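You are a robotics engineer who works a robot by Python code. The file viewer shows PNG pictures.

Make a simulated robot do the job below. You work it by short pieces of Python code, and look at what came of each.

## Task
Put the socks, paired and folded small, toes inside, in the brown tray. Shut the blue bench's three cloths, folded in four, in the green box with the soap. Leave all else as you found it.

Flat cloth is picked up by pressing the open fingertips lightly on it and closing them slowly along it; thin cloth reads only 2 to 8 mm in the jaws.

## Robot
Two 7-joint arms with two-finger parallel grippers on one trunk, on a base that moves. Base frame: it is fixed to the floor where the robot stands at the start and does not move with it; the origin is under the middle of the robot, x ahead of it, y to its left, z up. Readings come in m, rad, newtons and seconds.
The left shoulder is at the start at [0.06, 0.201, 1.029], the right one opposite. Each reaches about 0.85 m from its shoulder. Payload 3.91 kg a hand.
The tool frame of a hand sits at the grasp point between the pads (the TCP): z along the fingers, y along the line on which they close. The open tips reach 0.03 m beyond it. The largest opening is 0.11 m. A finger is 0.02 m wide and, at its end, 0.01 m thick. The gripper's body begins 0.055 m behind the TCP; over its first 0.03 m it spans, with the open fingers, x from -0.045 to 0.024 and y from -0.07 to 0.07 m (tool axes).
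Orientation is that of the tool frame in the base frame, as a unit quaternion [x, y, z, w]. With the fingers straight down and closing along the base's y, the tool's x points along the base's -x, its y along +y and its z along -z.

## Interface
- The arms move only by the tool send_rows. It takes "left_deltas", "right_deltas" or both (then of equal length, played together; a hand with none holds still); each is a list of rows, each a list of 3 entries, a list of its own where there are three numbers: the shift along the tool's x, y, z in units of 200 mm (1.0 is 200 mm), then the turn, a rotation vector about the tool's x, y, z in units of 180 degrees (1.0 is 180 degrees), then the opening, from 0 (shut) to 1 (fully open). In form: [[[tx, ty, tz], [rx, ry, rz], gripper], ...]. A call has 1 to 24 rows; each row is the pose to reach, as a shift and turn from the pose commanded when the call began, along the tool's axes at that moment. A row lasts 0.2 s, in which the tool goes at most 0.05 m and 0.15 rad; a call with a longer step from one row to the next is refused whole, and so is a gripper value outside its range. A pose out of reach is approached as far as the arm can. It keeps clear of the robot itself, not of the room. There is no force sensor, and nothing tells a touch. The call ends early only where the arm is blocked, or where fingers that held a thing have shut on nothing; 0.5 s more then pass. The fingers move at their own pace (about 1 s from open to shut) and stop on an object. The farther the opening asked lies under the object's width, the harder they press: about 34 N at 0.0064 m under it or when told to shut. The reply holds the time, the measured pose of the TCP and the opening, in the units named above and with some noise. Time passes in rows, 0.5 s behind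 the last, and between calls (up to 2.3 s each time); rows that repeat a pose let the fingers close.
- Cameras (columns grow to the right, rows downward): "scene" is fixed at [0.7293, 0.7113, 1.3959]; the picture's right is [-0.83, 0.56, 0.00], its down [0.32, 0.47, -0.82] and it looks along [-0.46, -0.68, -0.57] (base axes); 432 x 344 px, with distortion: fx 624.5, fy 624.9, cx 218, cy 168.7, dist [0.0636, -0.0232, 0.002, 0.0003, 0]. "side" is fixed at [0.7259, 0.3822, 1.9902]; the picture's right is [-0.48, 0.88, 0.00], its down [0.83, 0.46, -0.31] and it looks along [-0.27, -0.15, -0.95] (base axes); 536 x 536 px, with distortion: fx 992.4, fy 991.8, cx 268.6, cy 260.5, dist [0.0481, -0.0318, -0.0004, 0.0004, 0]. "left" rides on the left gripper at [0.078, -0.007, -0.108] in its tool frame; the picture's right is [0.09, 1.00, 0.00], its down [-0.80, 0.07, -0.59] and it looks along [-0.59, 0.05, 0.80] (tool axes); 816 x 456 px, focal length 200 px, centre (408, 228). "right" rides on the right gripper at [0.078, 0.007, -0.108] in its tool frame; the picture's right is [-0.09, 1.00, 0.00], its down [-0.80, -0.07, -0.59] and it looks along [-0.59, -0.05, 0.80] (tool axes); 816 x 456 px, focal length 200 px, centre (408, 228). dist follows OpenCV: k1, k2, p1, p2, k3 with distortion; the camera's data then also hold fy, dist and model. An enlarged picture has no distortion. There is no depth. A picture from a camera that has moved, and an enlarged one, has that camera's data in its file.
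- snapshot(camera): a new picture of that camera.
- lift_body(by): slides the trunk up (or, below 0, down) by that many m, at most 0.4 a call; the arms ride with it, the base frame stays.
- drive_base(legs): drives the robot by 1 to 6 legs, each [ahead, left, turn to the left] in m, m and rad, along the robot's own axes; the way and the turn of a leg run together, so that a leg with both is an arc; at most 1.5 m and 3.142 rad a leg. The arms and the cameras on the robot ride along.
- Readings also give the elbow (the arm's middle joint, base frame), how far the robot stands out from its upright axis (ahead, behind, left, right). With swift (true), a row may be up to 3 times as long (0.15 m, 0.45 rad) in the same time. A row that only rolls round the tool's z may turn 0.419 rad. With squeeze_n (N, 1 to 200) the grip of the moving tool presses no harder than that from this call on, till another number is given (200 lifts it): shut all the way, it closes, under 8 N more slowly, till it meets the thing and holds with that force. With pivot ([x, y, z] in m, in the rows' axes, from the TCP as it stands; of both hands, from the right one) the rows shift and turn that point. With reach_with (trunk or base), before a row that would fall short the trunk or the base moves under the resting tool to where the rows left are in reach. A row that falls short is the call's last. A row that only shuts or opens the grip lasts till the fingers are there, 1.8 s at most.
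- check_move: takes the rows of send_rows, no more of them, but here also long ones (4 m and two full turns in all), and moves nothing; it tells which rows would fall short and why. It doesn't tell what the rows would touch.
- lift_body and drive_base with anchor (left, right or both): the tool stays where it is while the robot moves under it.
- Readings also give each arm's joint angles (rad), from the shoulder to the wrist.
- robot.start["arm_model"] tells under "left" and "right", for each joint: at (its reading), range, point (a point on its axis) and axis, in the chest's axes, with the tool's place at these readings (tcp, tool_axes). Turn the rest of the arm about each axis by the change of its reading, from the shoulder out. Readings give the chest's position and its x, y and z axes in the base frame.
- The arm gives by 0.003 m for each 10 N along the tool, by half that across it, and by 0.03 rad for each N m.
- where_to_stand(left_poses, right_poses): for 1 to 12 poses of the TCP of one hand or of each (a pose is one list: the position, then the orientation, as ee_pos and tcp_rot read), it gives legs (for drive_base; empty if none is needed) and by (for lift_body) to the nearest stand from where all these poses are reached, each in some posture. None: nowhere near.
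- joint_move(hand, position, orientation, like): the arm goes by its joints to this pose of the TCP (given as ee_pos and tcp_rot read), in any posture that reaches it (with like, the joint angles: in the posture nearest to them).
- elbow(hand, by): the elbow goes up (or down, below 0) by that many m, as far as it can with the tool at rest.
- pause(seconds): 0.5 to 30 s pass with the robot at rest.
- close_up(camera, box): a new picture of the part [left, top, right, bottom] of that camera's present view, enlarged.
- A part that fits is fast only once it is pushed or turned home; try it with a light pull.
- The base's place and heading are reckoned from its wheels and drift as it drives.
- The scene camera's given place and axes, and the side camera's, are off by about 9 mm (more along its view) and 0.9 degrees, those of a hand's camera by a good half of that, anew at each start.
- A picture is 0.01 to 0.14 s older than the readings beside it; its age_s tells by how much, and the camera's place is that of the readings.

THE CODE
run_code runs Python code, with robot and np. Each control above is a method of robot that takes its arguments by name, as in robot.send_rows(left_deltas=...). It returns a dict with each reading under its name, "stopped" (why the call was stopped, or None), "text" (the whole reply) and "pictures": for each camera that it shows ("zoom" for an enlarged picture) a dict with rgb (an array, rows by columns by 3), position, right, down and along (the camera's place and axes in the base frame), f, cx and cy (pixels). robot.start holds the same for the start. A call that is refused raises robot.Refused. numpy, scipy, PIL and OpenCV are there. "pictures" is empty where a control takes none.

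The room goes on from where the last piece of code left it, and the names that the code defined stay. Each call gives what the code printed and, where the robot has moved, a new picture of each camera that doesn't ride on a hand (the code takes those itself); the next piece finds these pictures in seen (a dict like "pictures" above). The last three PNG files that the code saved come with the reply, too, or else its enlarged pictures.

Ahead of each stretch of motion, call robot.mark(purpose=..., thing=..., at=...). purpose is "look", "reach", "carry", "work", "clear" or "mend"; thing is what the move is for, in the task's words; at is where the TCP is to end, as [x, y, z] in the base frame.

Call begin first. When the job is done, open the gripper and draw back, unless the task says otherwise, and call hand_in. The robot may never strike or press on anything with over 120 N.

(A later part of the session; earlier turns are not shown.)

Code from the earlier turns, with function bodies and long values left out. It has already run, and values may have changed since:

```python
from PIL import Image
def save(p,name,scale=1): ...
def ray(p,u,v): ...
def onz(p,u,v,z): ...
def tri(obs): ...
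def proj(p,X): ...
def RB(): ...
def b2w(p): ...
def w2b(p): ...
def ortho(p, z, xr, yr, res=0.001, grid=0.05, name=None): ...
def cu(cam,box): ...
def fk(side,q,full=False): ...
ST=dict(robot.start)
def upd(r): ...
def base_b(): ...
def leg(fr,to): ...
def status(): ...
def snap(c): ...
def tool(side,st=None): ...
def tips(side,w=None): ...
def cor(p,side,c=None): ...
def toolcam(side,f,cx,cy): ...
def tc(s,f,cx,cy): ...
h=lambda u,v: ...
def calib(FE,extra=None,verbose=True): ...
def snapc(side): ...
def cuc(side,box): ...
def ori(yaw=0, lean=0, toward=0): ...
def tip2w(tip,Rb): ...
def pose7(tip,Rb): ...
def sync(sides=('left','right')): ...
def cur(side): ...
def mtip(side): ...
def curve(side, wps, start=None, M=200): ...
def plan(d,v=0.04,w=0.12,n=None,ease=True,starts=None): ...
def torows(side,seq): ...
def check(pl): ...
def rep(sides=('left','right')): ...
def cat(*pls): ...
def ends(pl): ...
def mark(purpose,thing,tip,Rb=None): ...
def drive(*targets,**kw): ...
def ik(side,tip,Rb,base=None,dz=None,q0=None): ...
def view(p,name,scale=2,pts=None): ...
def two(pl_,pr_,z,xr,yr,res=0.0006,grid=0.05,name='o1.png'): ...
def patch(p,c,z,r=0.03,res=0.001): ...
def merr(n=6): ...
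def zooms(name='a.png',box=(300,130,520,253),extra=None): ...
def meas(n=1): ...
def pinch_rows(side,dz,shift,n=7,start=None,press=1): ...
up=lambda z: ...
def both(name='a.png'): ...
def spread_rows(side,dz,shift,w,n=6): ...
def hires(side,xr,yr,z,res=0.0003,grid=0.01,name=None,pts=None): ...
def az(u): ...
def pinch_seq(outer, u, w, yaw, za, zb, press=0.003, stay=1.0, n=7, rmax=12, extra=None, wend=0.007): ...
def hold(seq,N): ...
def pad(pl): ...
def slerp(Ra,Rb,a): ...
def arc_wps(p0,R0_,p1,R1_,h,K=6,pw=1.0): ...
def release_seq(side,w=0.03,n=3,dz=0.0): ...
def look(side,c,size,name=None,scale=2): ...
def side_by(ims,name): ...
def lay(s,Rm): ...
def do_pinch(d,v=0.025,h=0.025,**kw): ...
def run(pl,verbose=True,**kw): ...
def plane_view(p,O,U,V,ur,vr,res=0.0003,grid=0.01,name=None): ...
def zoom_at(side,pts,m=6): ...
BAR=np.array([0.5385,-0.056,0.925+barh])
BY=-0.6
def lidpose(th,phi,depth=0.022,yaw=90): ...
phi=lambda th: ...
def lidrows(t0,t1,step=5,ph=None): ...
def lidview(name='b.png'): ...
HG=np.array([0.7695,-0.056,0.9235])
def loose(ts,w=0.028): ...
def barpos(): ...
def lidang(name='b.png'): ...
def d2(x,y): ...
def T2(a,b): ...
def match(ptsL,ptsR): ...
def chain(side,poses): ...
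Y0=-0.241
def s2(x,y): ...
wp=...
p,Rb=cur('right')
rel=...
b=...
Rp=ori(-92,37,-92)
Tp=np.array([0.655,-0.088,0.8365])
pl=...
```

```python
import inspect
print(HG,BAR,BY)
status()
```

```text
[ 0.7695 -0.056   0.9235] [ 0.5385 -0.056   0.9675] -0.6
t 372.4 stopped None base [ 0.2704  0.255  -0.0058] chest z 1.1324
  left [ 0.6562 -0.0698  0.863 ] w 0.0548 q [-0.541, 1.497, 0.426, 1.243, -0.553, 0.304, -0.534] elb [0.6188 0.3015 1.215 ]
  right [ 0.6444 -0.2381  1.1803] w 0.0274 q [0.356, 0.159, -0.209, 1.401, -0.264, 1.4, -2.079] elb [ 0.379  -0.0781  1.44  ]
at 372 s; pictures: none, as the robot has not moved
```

```python
for c in ['scene','side']:
    p=robot.snapshot(camera=c)['pictures'][c]
    Image.fromarray(p['rgb']).resize((p['rgb'].shape[1]*2,p['rgb'].shape[0]*2),Image.LANCZOS).save(c+'.png')
a=snapc('left');b=snapc('right')
im=Image.new('RGB',(1224,1368))
im.paste(Image.fromarray(a['rgb']).rotate(180).resize((1224,684)),(0,0))
im.paste(Image.fromarray(b['rgb']).rotate(180).resize((1224,684)),(0,684))
im.save('hands.png')
print(cur('left'),cur('right'))
```

```text
(array([ 0.655 , -0.088 ,  0.8365]), array([[ 0.0279,  0.9994, -0.021 ],
       [ 0.7981, -0.0349, -0.6014],
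       [-0.6018, -0.    , -0.7986]])) (array([ 0.645, -0.24 ,  1.15 ]), array([[-0.0349, -0.9994,  0.    ],
       [-0.9994,  0.0349,  0.    ],
       [ 0.    ,  0.    , -1.    ]]))
at 372 s; pictures: scene.png, side.png, hands.png
```

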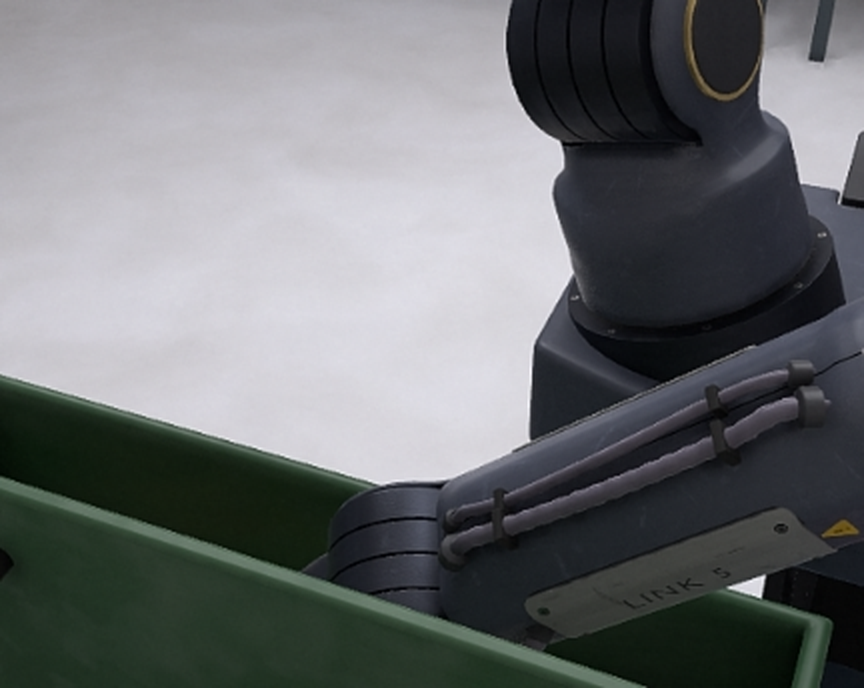

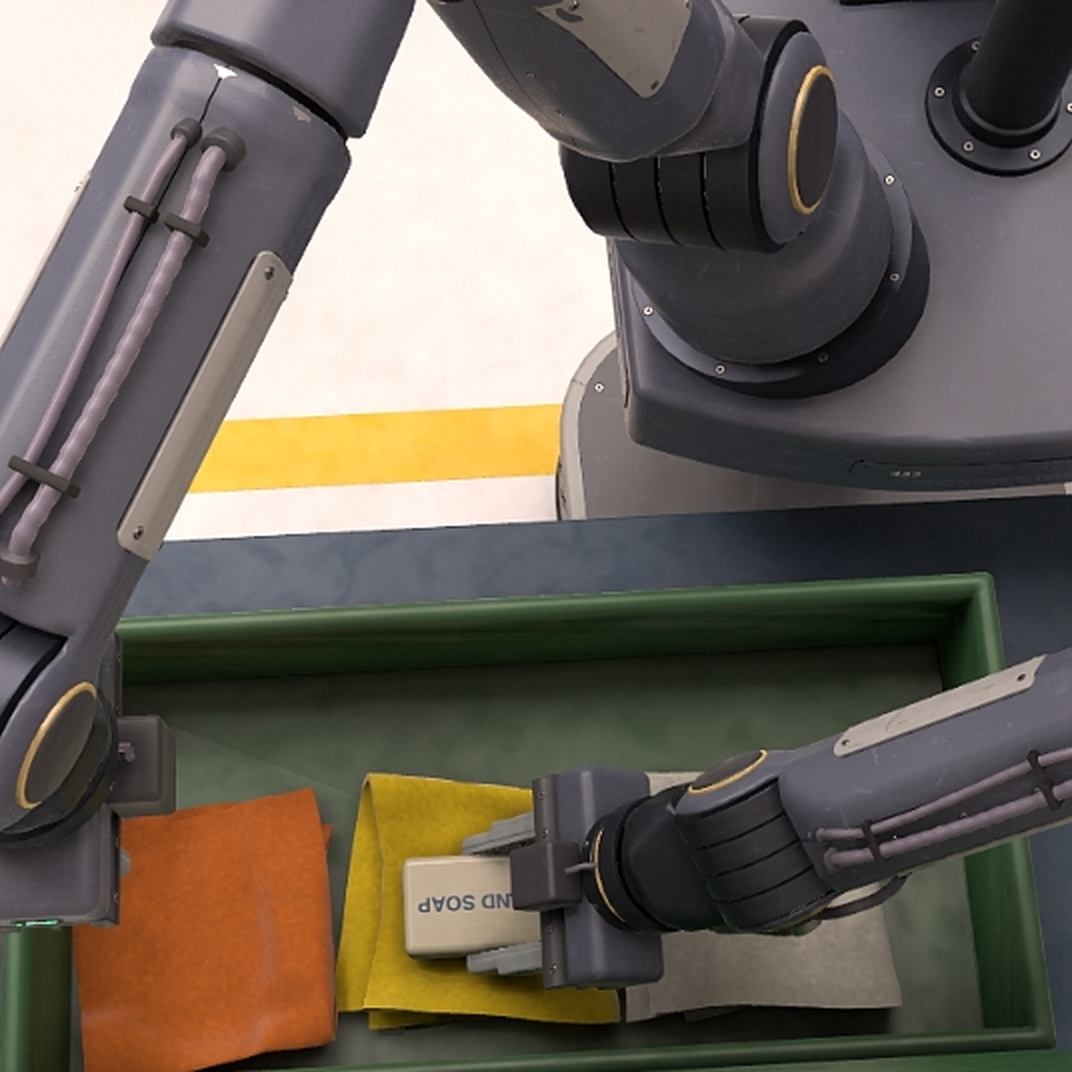

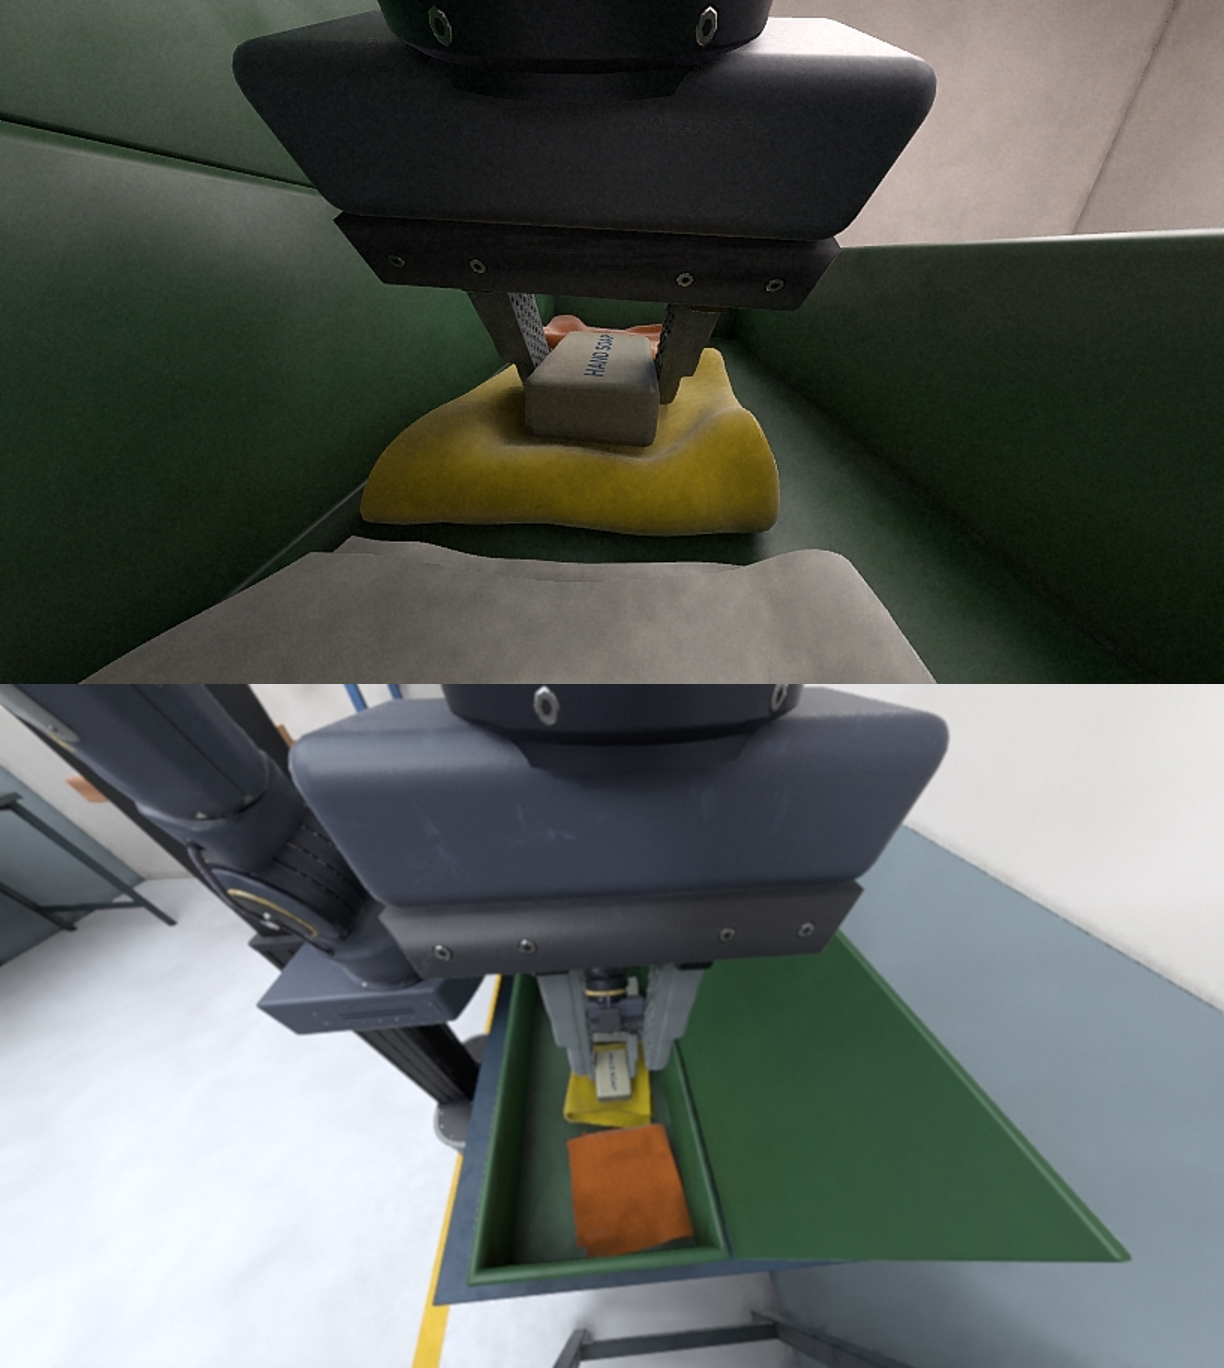

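```python
HG0,BAR0=HG.copy(),BAR.copy()
HG=HG0+np.array([-0.0135,-0.007,0]);BY=-1.8
BAR=BAR0+np.array([-0.0135,-0.007,0])
print(lidpose(97.5,12))
tl,Rl=cur('left')
mark('clear','soap',(0.655,-0.086,0.840),Rl)
run({'left':[(tl+np.array([0,0,0.001]),Rl,0.066),(tl+np.array([0,0.001,0.003]),Rl,0.072),(tl+np.array([0,0.002,0.006]),Rl,0.074)]})
pl=plan({'left':[((0.655,-0.078,0.88),Rl,0.074),((0.655,-0.04,0.97),Rl,0.074),((0.655,0.10,1.0),Rl,0.074),((0.66,0.40,1.0),ori(-90,37,-90),0.074)],
         'right':[((0.645,-0.24,1.153),ori(88),0.028),((0.65,-0.235,1.18),ori(88),0.028),((0.70,-0.17,1.215),ori(88.2),0.028),((0.8215,-0.072,1.212),ori(88.2,3,178.2),0.028)]})
check(pl)
```

```text
(array([ 0.8252, -0.0652,  1.1253]), array([[-0.0314, -0.9777, -0.2078],
       [-0.9995,  0.0307,  0.0065],
       [-0.    ,  0.2079, -0.9781]]))
 t373.4 left tip [ 0.6548 -0.0858  0.8425] err mm [-0.2  0.2  0. ] rot 0.0064 w 0.0736 chest z 1.1323
check 16 rows: every row is in reach
at 373 s; pictures: scene, side
```

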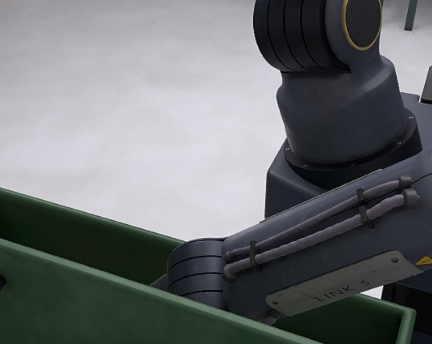

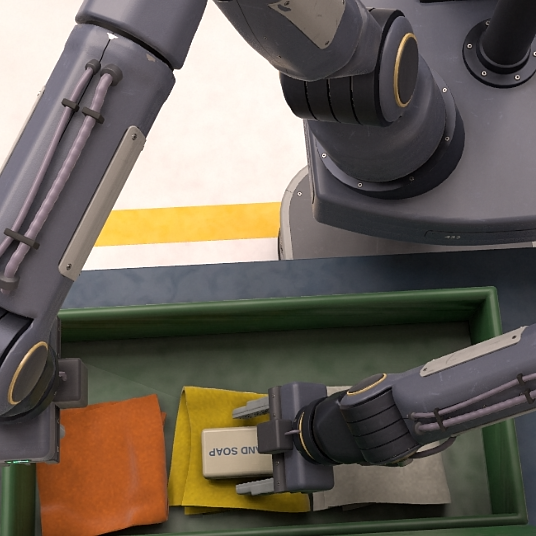

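```python
mark('reach','green box lid handle',(0.8215,-0.072,1.212),ori(88.2,3,178.2))
run(pl)
status()
lidang('b.png')
p=snapc('right');Image.fromarray(p['rgb']).rotate(180).resize((1632,912),Image.LANCZOS).save('r.png')
p=snapc('left');Image.fromarray(p['rgb']).rotate(180).resize((1632,912),Image.LANCZOS).save('l.png')
```

```text
t377.8 left tip [0.6607 0.401  1.    ] err mm [ 0.7  1.  -0. ] rot 0.0014 w 0.0736 chest z 1.1325
 t377.8 right tip [ 0.8213 -0.0695  1.2124] err mm [-0.2  2.5  0.4] rot 0.0047 w 0.0274 chest z 1.1325
t 377.8 stopped None base [ 0.2704  0.255  -0.0058] chest z 1.1325
  left [0.6607 0.419  1.0239] w 0.0736 q [1.005, 0.621, 1.056, 2.03, -0.326, 0.808, -1.381] elb [0.4366 0.7071 1.334 ]
  right [ 0.8228 -0.0696  1.2424] w 0.0274 q [-0.028, 0.62, -0.099, 0.749, -0.3, 1.798, -1.649] elb [ 0.5253 -0.036   1.393 ]
at 378 s; pictures: scene, side, b.png, r.png, l.png
```

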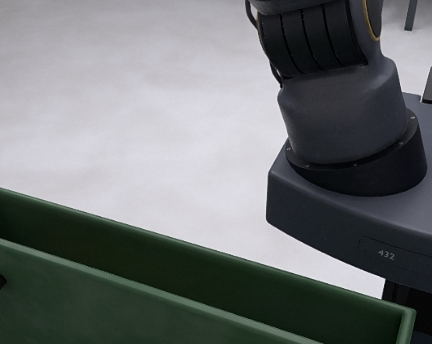

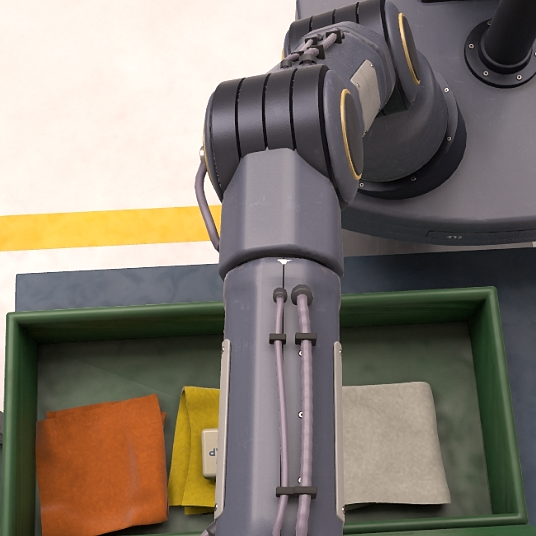

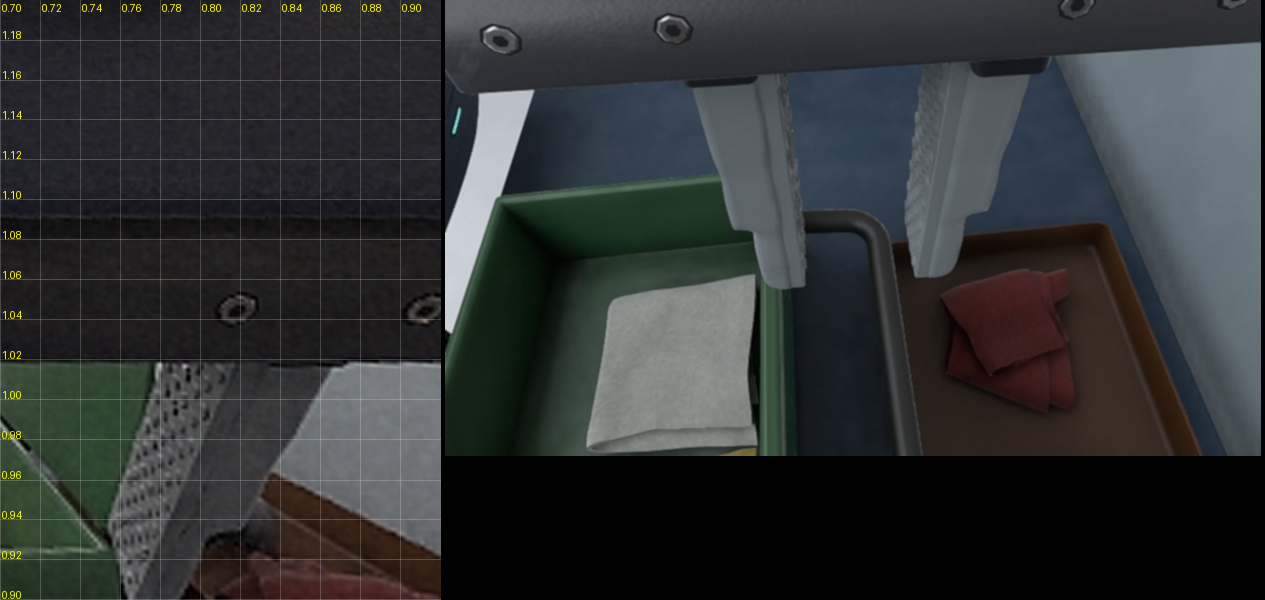

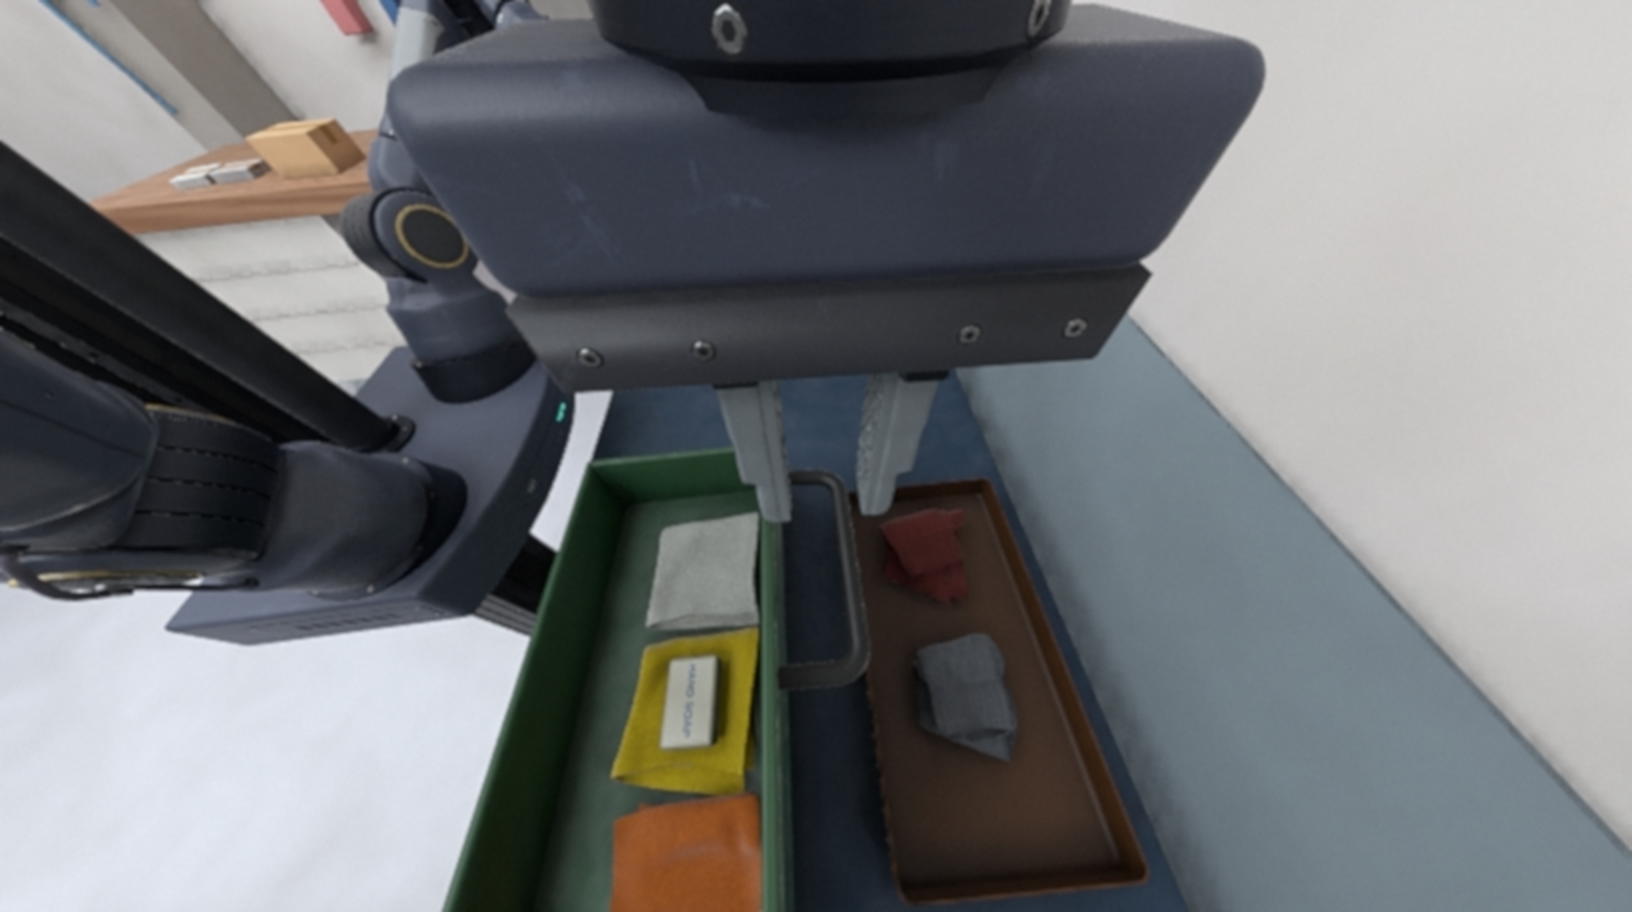

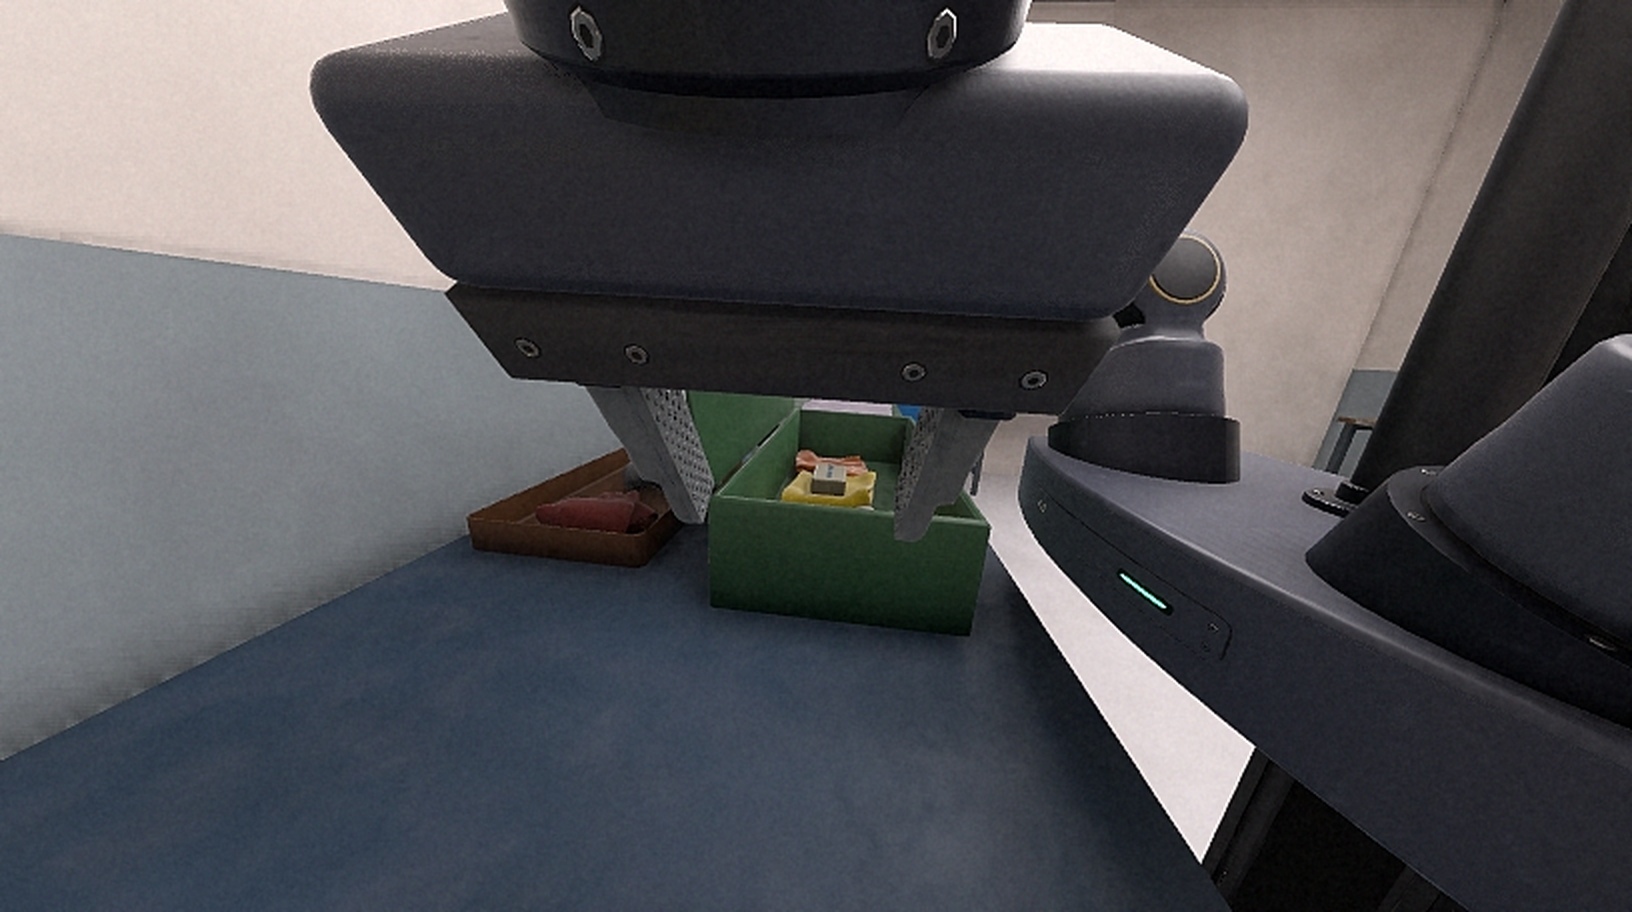

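```python
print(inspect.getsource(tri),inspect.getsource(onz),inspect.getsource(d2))
pr=snapc('right');pL=snapc('left')
f=lambda x,y:(816-x/2-0.5,456-y/2-0.5)
try:
    print('LED',tri([(pr,f(562,410)),(pL,f(1142,590))]))
except Exception as e: print(e)
hires('right',(0.76,0.86),(-0.16,0.02),1.147,res=0.00015,grid=0.01,name='a.png',pts=[(0.8205,-0.065)])
look('right',(0.92,-0.0,0.82),0.5,'b.png')
```

```text
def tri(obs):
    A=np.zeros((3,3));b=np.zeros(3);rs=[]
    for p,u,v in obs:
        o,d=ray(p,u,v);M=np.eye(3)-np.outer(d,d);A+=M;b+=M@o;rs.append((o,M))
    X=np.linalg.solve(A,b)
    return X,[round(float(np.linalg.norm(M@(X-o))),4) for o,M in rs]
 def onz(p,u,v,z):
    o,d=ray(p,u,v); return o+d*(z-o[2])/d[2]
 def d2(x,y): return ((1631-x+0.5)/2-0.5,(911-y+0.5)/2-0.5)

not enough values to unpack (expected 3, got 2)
at 378 s; pictures: a.png, b.png
```

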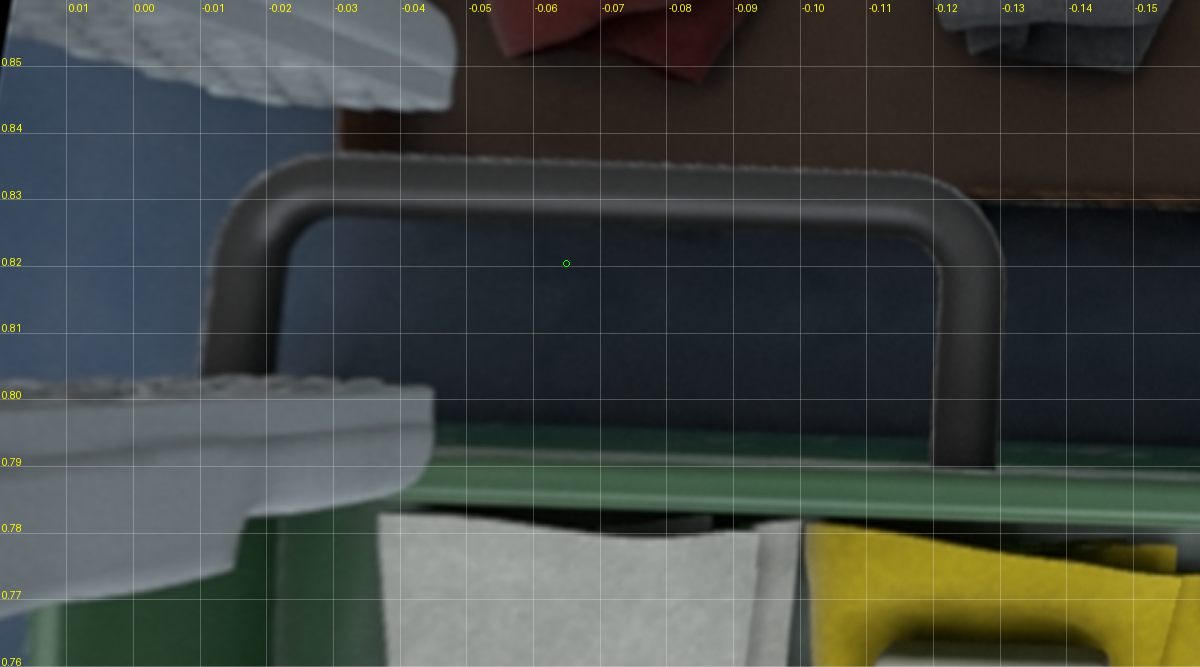

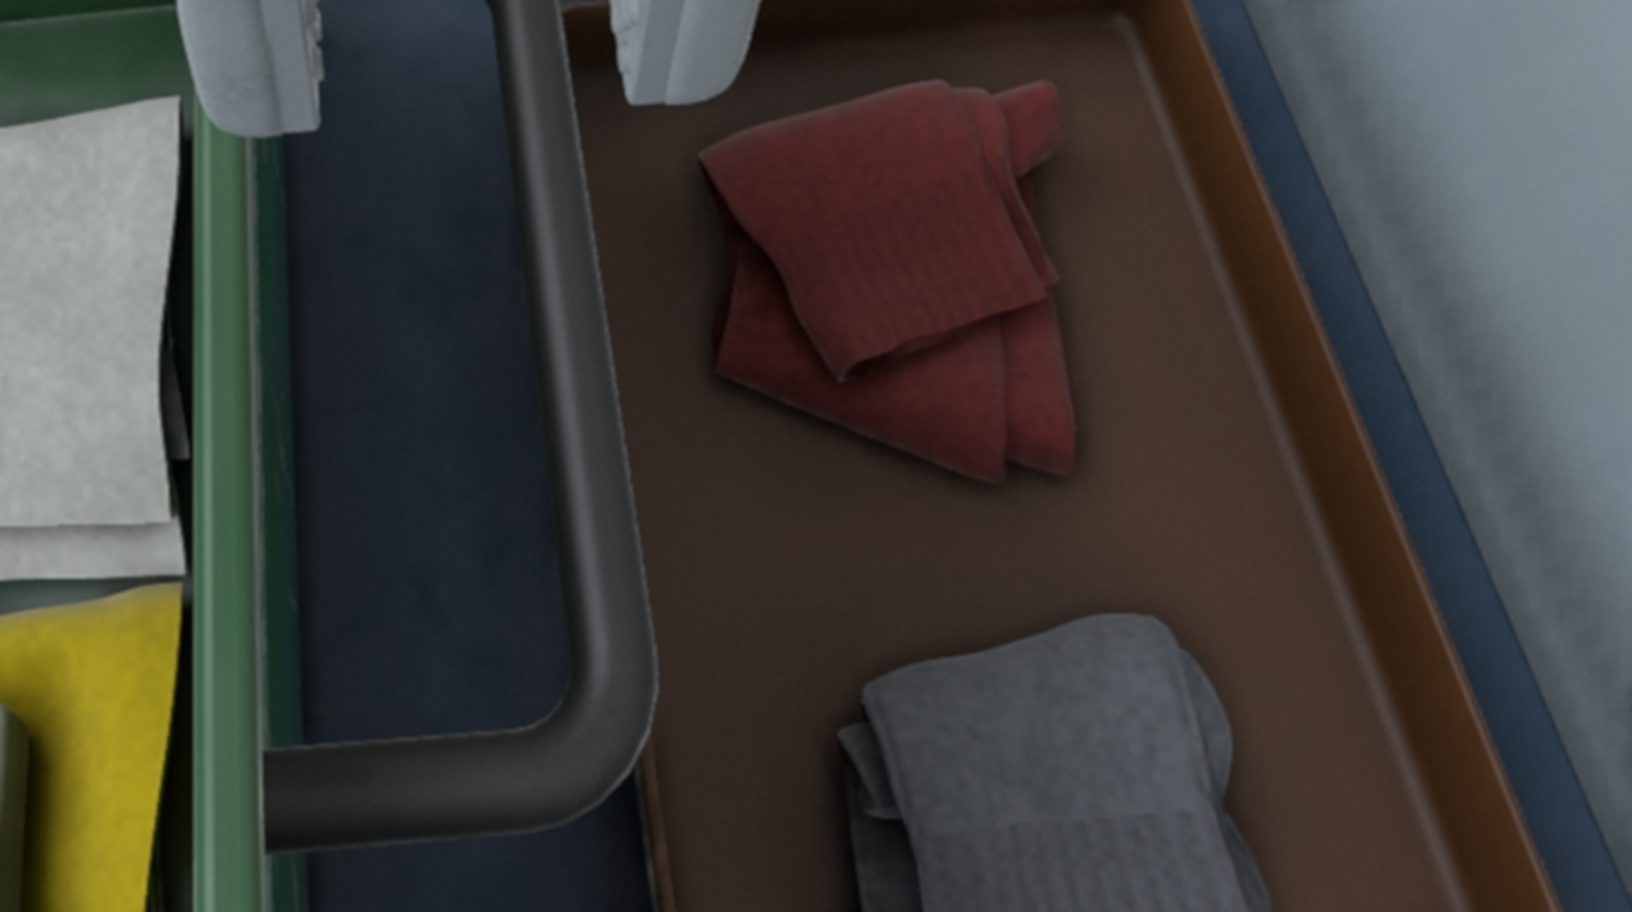

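```python
X,e=tri([(pr,*d2(562,410)),(pL,*d2(1142,590))]);print('LED',w2b(X),e)
print(ST['chest position'],w2b(np.array(ST['chest position'])),[ (k,v) for k,v in ST.items() if 'stand' in k])
z=cuc('left',[150,60,400,300]);Image.fromarray(z['rgb']).rotate(180).save('a.png')
im=plane_view(pL,[0,0.21,0],[1,0,0],[0,0,1],(0.36,0.62),(0.85,1.15),res=0.0004,grid=0.02);im.save('b.png')
```

```text
LED [0.4495 0.315  0.9249] [0.0019, 0.0019]
[0.0958, 0.3608, 1.1325] [0.272  0.2557 1.1325] [('stands out', [0.62, 0.29, 0.53, 0.43])]
at 378 s; pictures: a.png, b.png
```

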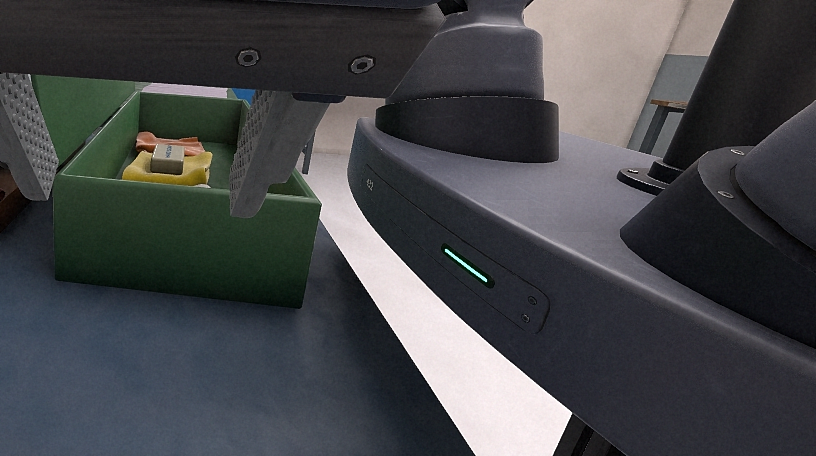

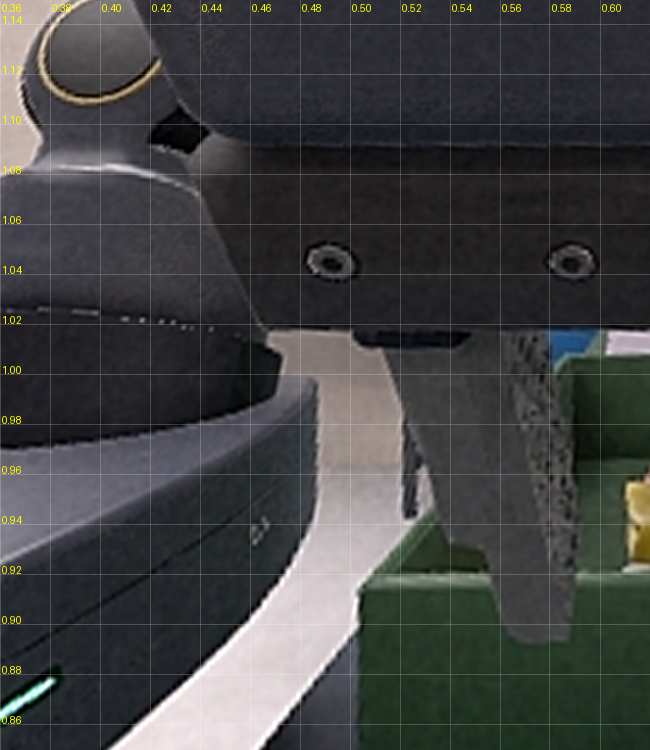

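```python
HG=HG+np.array([0.001,-0.005,0]);BAR=BAR+np.array([0.001,-0.005,0])
tp,Rg=lidpose(97.5,12);print(tp)
pl=plan({'right':[((0.831,-0.0705,1.175),ori(88.2,7,178.2),0.028),((0.830,-0.0703,1.148),ori(88.2,10.5,178.2),0.028),(tp,Rg,0.028)]},v=0.025)
check(pl)
mark('reach','green box lid handle',tp,Rg)
run(pl)
barpos().save('a.png')
full=lidrows(97.5,0)
check(full)
```

```text
[ 0.8262 -0.0702  1.1253]
check 6 rows: every row is in reach
 t379.4 right tip [ 0.8256 -0.0679  1.1261] err mm [-0.5  2.3  0.9] rot 0.0055 w 0.0274 chest z 1.1325
check 21 rows: every row is in reach
at 379 s; pictures: scene, side, a.png
```

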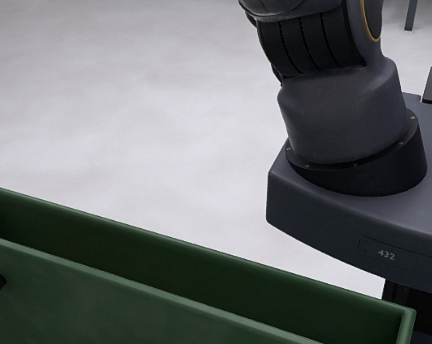

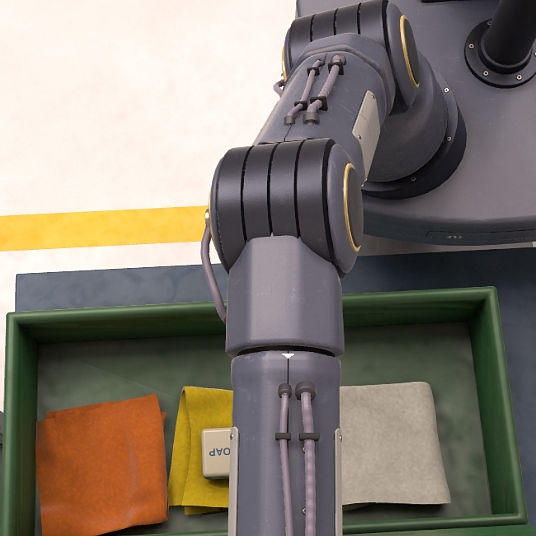

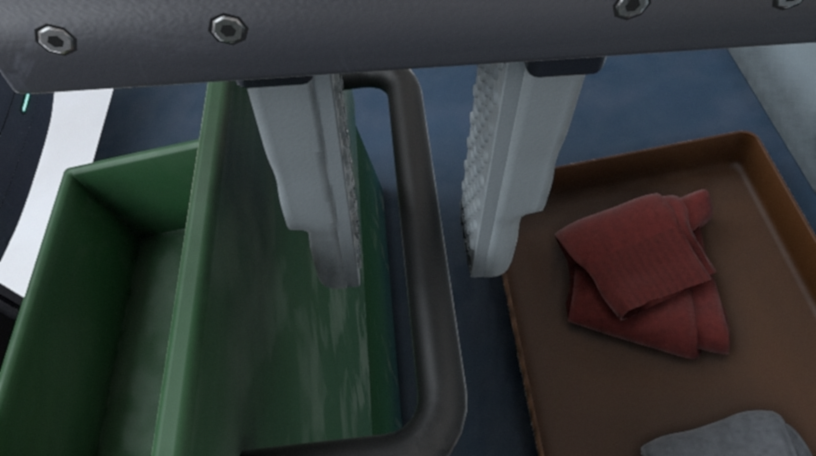

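```python
HG=HG+np.array([0.001,0,0]);BAR=BAR+np.array([0.001,0,0])
tp,Rg=lidpose(97.5,12)
mark('reach','green box lid handle',tp,Rg)
run({'right':[(tp,Rg,0.0)]},squeeze_n=15)
print(ST['right_width'])
mark('work','green box lid',*lidpose(45,12))
run(lidrows(97.5,45))
barpos().save('a.png')
p=snapc('left');Image.fromarray(cuc('left',[280,130,520,290])['rgb']).rotate(180).save('l.png')
```

```text
t380.5 right tip [ 0.827  -0.0681  1.1258] err mm [-0.2  2.   0.5] rot 0.005 w 0.0114 chest z 1.1325
0.0114
 t383.3 right tip [ 0.6205 -0.061   1.0964] err mm [-0.7  2.7  0. ] rot 0.0066 w 0.01 chest z 1.1325
at 383 s; pictures: scene, side, a.png, l.png
```

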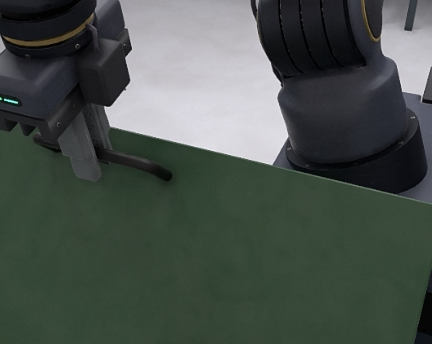

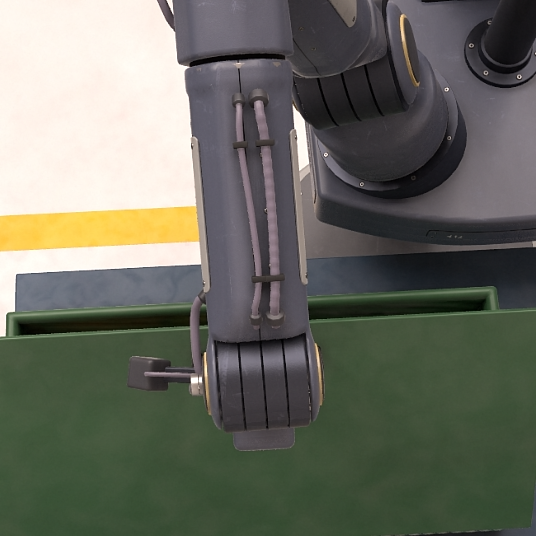

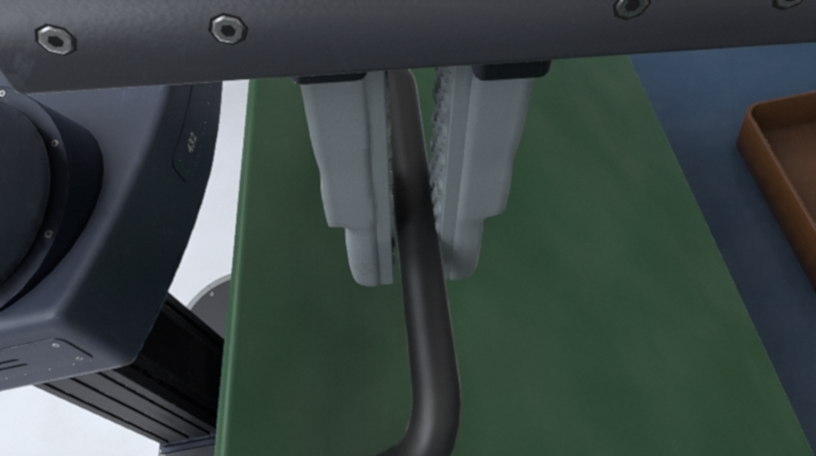

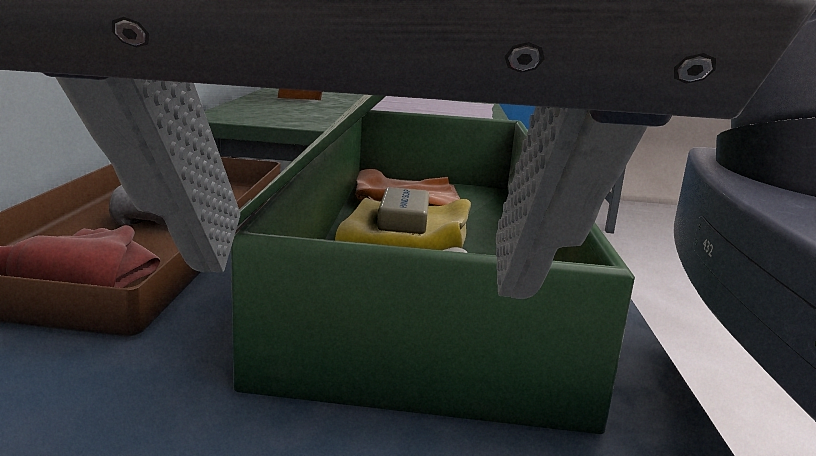

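```python
mark('work','green box lid',*lidpose(0,0))
rows=lidrows(45,3,step=5)['right']+[(*lidpose(1.5,0.7),0),(*lidpose(0.3,0.1),0)]
run({'right':rows})
barpos().save('a.png')
p=snapc('left');Image.fromarray(cuc('left',[310,170,490,270])['rgb']).rotate(180).resize((1632,912),Image.LANCZOS).save('l.png')
```

```text
t386.1 right tip [ 0.5259 -0.0577  0.9473] err mm [-1.4  3.   0.6] rot 0.0067 w 0.01 chest z 1.1326
at 386 s; pictures: scene, side, a.png, l.png
```

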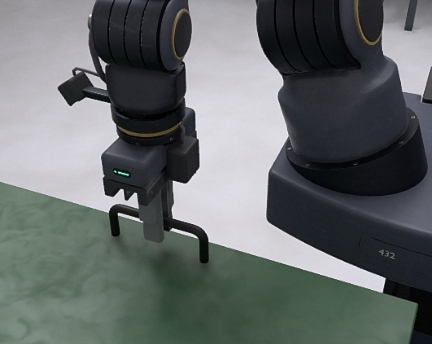

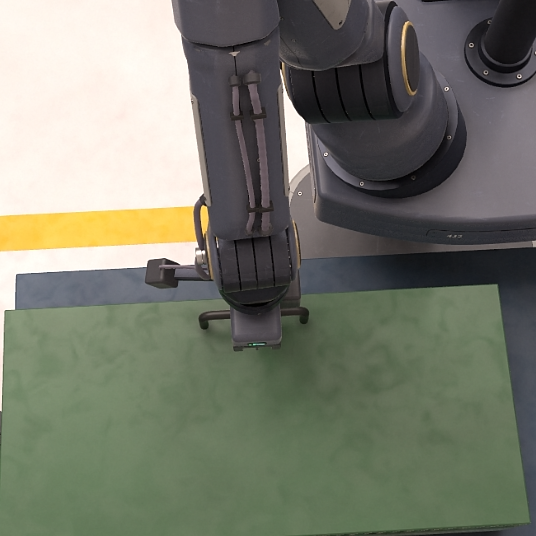

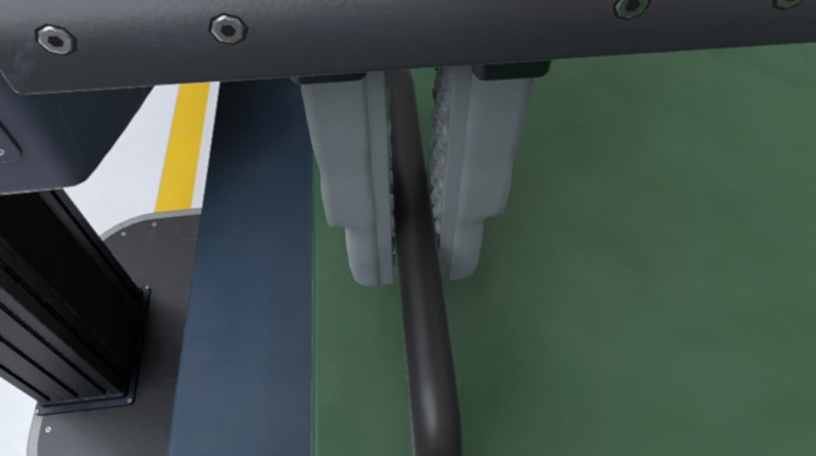

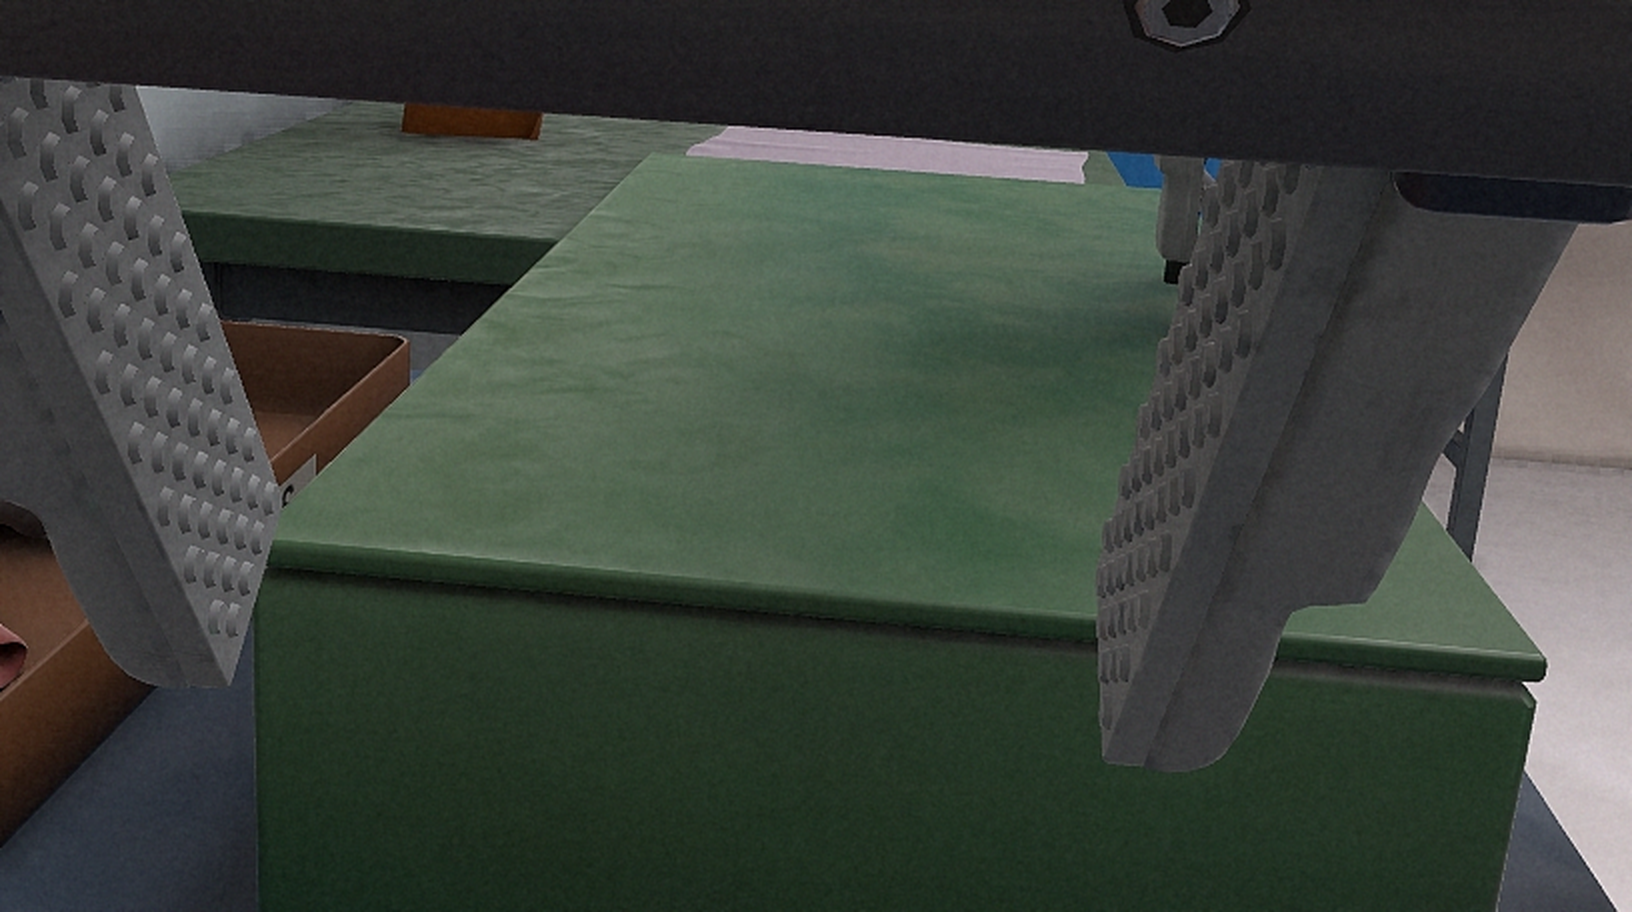

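```python
t0,R0=lidpose(0,0)
mark('work','green box lid',t0+np.array([0,0,-0.002]),R0)
run({'right':[(t0+np.array([0,0,-0.001]),R0,0),(t0+np.array([0,0,-0.002]),R0,0)]})
p=snapc('left');A=Image.fromarray(cuc('left',[310,170,490,270])['rgb']).rotate(180).resize((1632,912),Image.LANCZOS).crop((200,480,1632,780))
mark('clear','green box lid',(0.60,-0.10,1.10),R0)
run({'right':[(t0+np.array([0,0,-0.002]),R0,0.03)]})
pl=plan({'right':[(t0+np.array([0,0,0.05]),R0,0.055),((0.60,-0.10,1.10),R0,0.11)]})
run(pl,squeeze_n=200)
p=snapc('left');B=Image.fromarray(cuc('left',[310,170,490,270])['rgb']).rotate(180).resize((1632,912),Image.LANCZOS).crop((200,480,1632,780))
im=Image.new('RGB',(1432,600));im.paste(A,(0,0));im.paste(B,(0,300));im.save('l.png')
p=snapc('right');Image.fromarray(p['rgb']).rotate(180).resize((1632,912),Image.LANCZOS).save('r.png')
status()
```

```text
t386.7 right tip [ 0.5262 -0.0578  0.9472] err mm [-0.9  2.9  3.7] rot 0.0067 w 0.01 chest z 1.1327
 t387.6 right tip [ 0.5271 -0.0586  0.9438] err mm [-0.   2.1  0.3] rot 0.0067 w 0.0298 chest z 1.1325
 t389.4 right tip [ 0.5992 -0.0977  1.1007] err mm [-0.8  2.3  0.7] rot 0.0027 w 0.11 chest z 1.1325
t 389.4 stopped None base [ 0.2704  0.255  -0.0058] chest z 1.1325
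  left [0.6603 0.4189 1.0235] w 0.0736 q [1.004, 0.625, 1.052, 2.03, -0.328, 0.806, -1.381] elb [0.4374 0.7066 1.333 ]
  right [ 0.5992 -0.0977  1.1307] w 0.11 q [0.08, -0.058, -0.175, 1.936, -0.374, 1.194, -1.669] elb [ 0.3088 -0.0603  1.45  ]
at 389 s; pictures: scene, side, l.png, r.png
```

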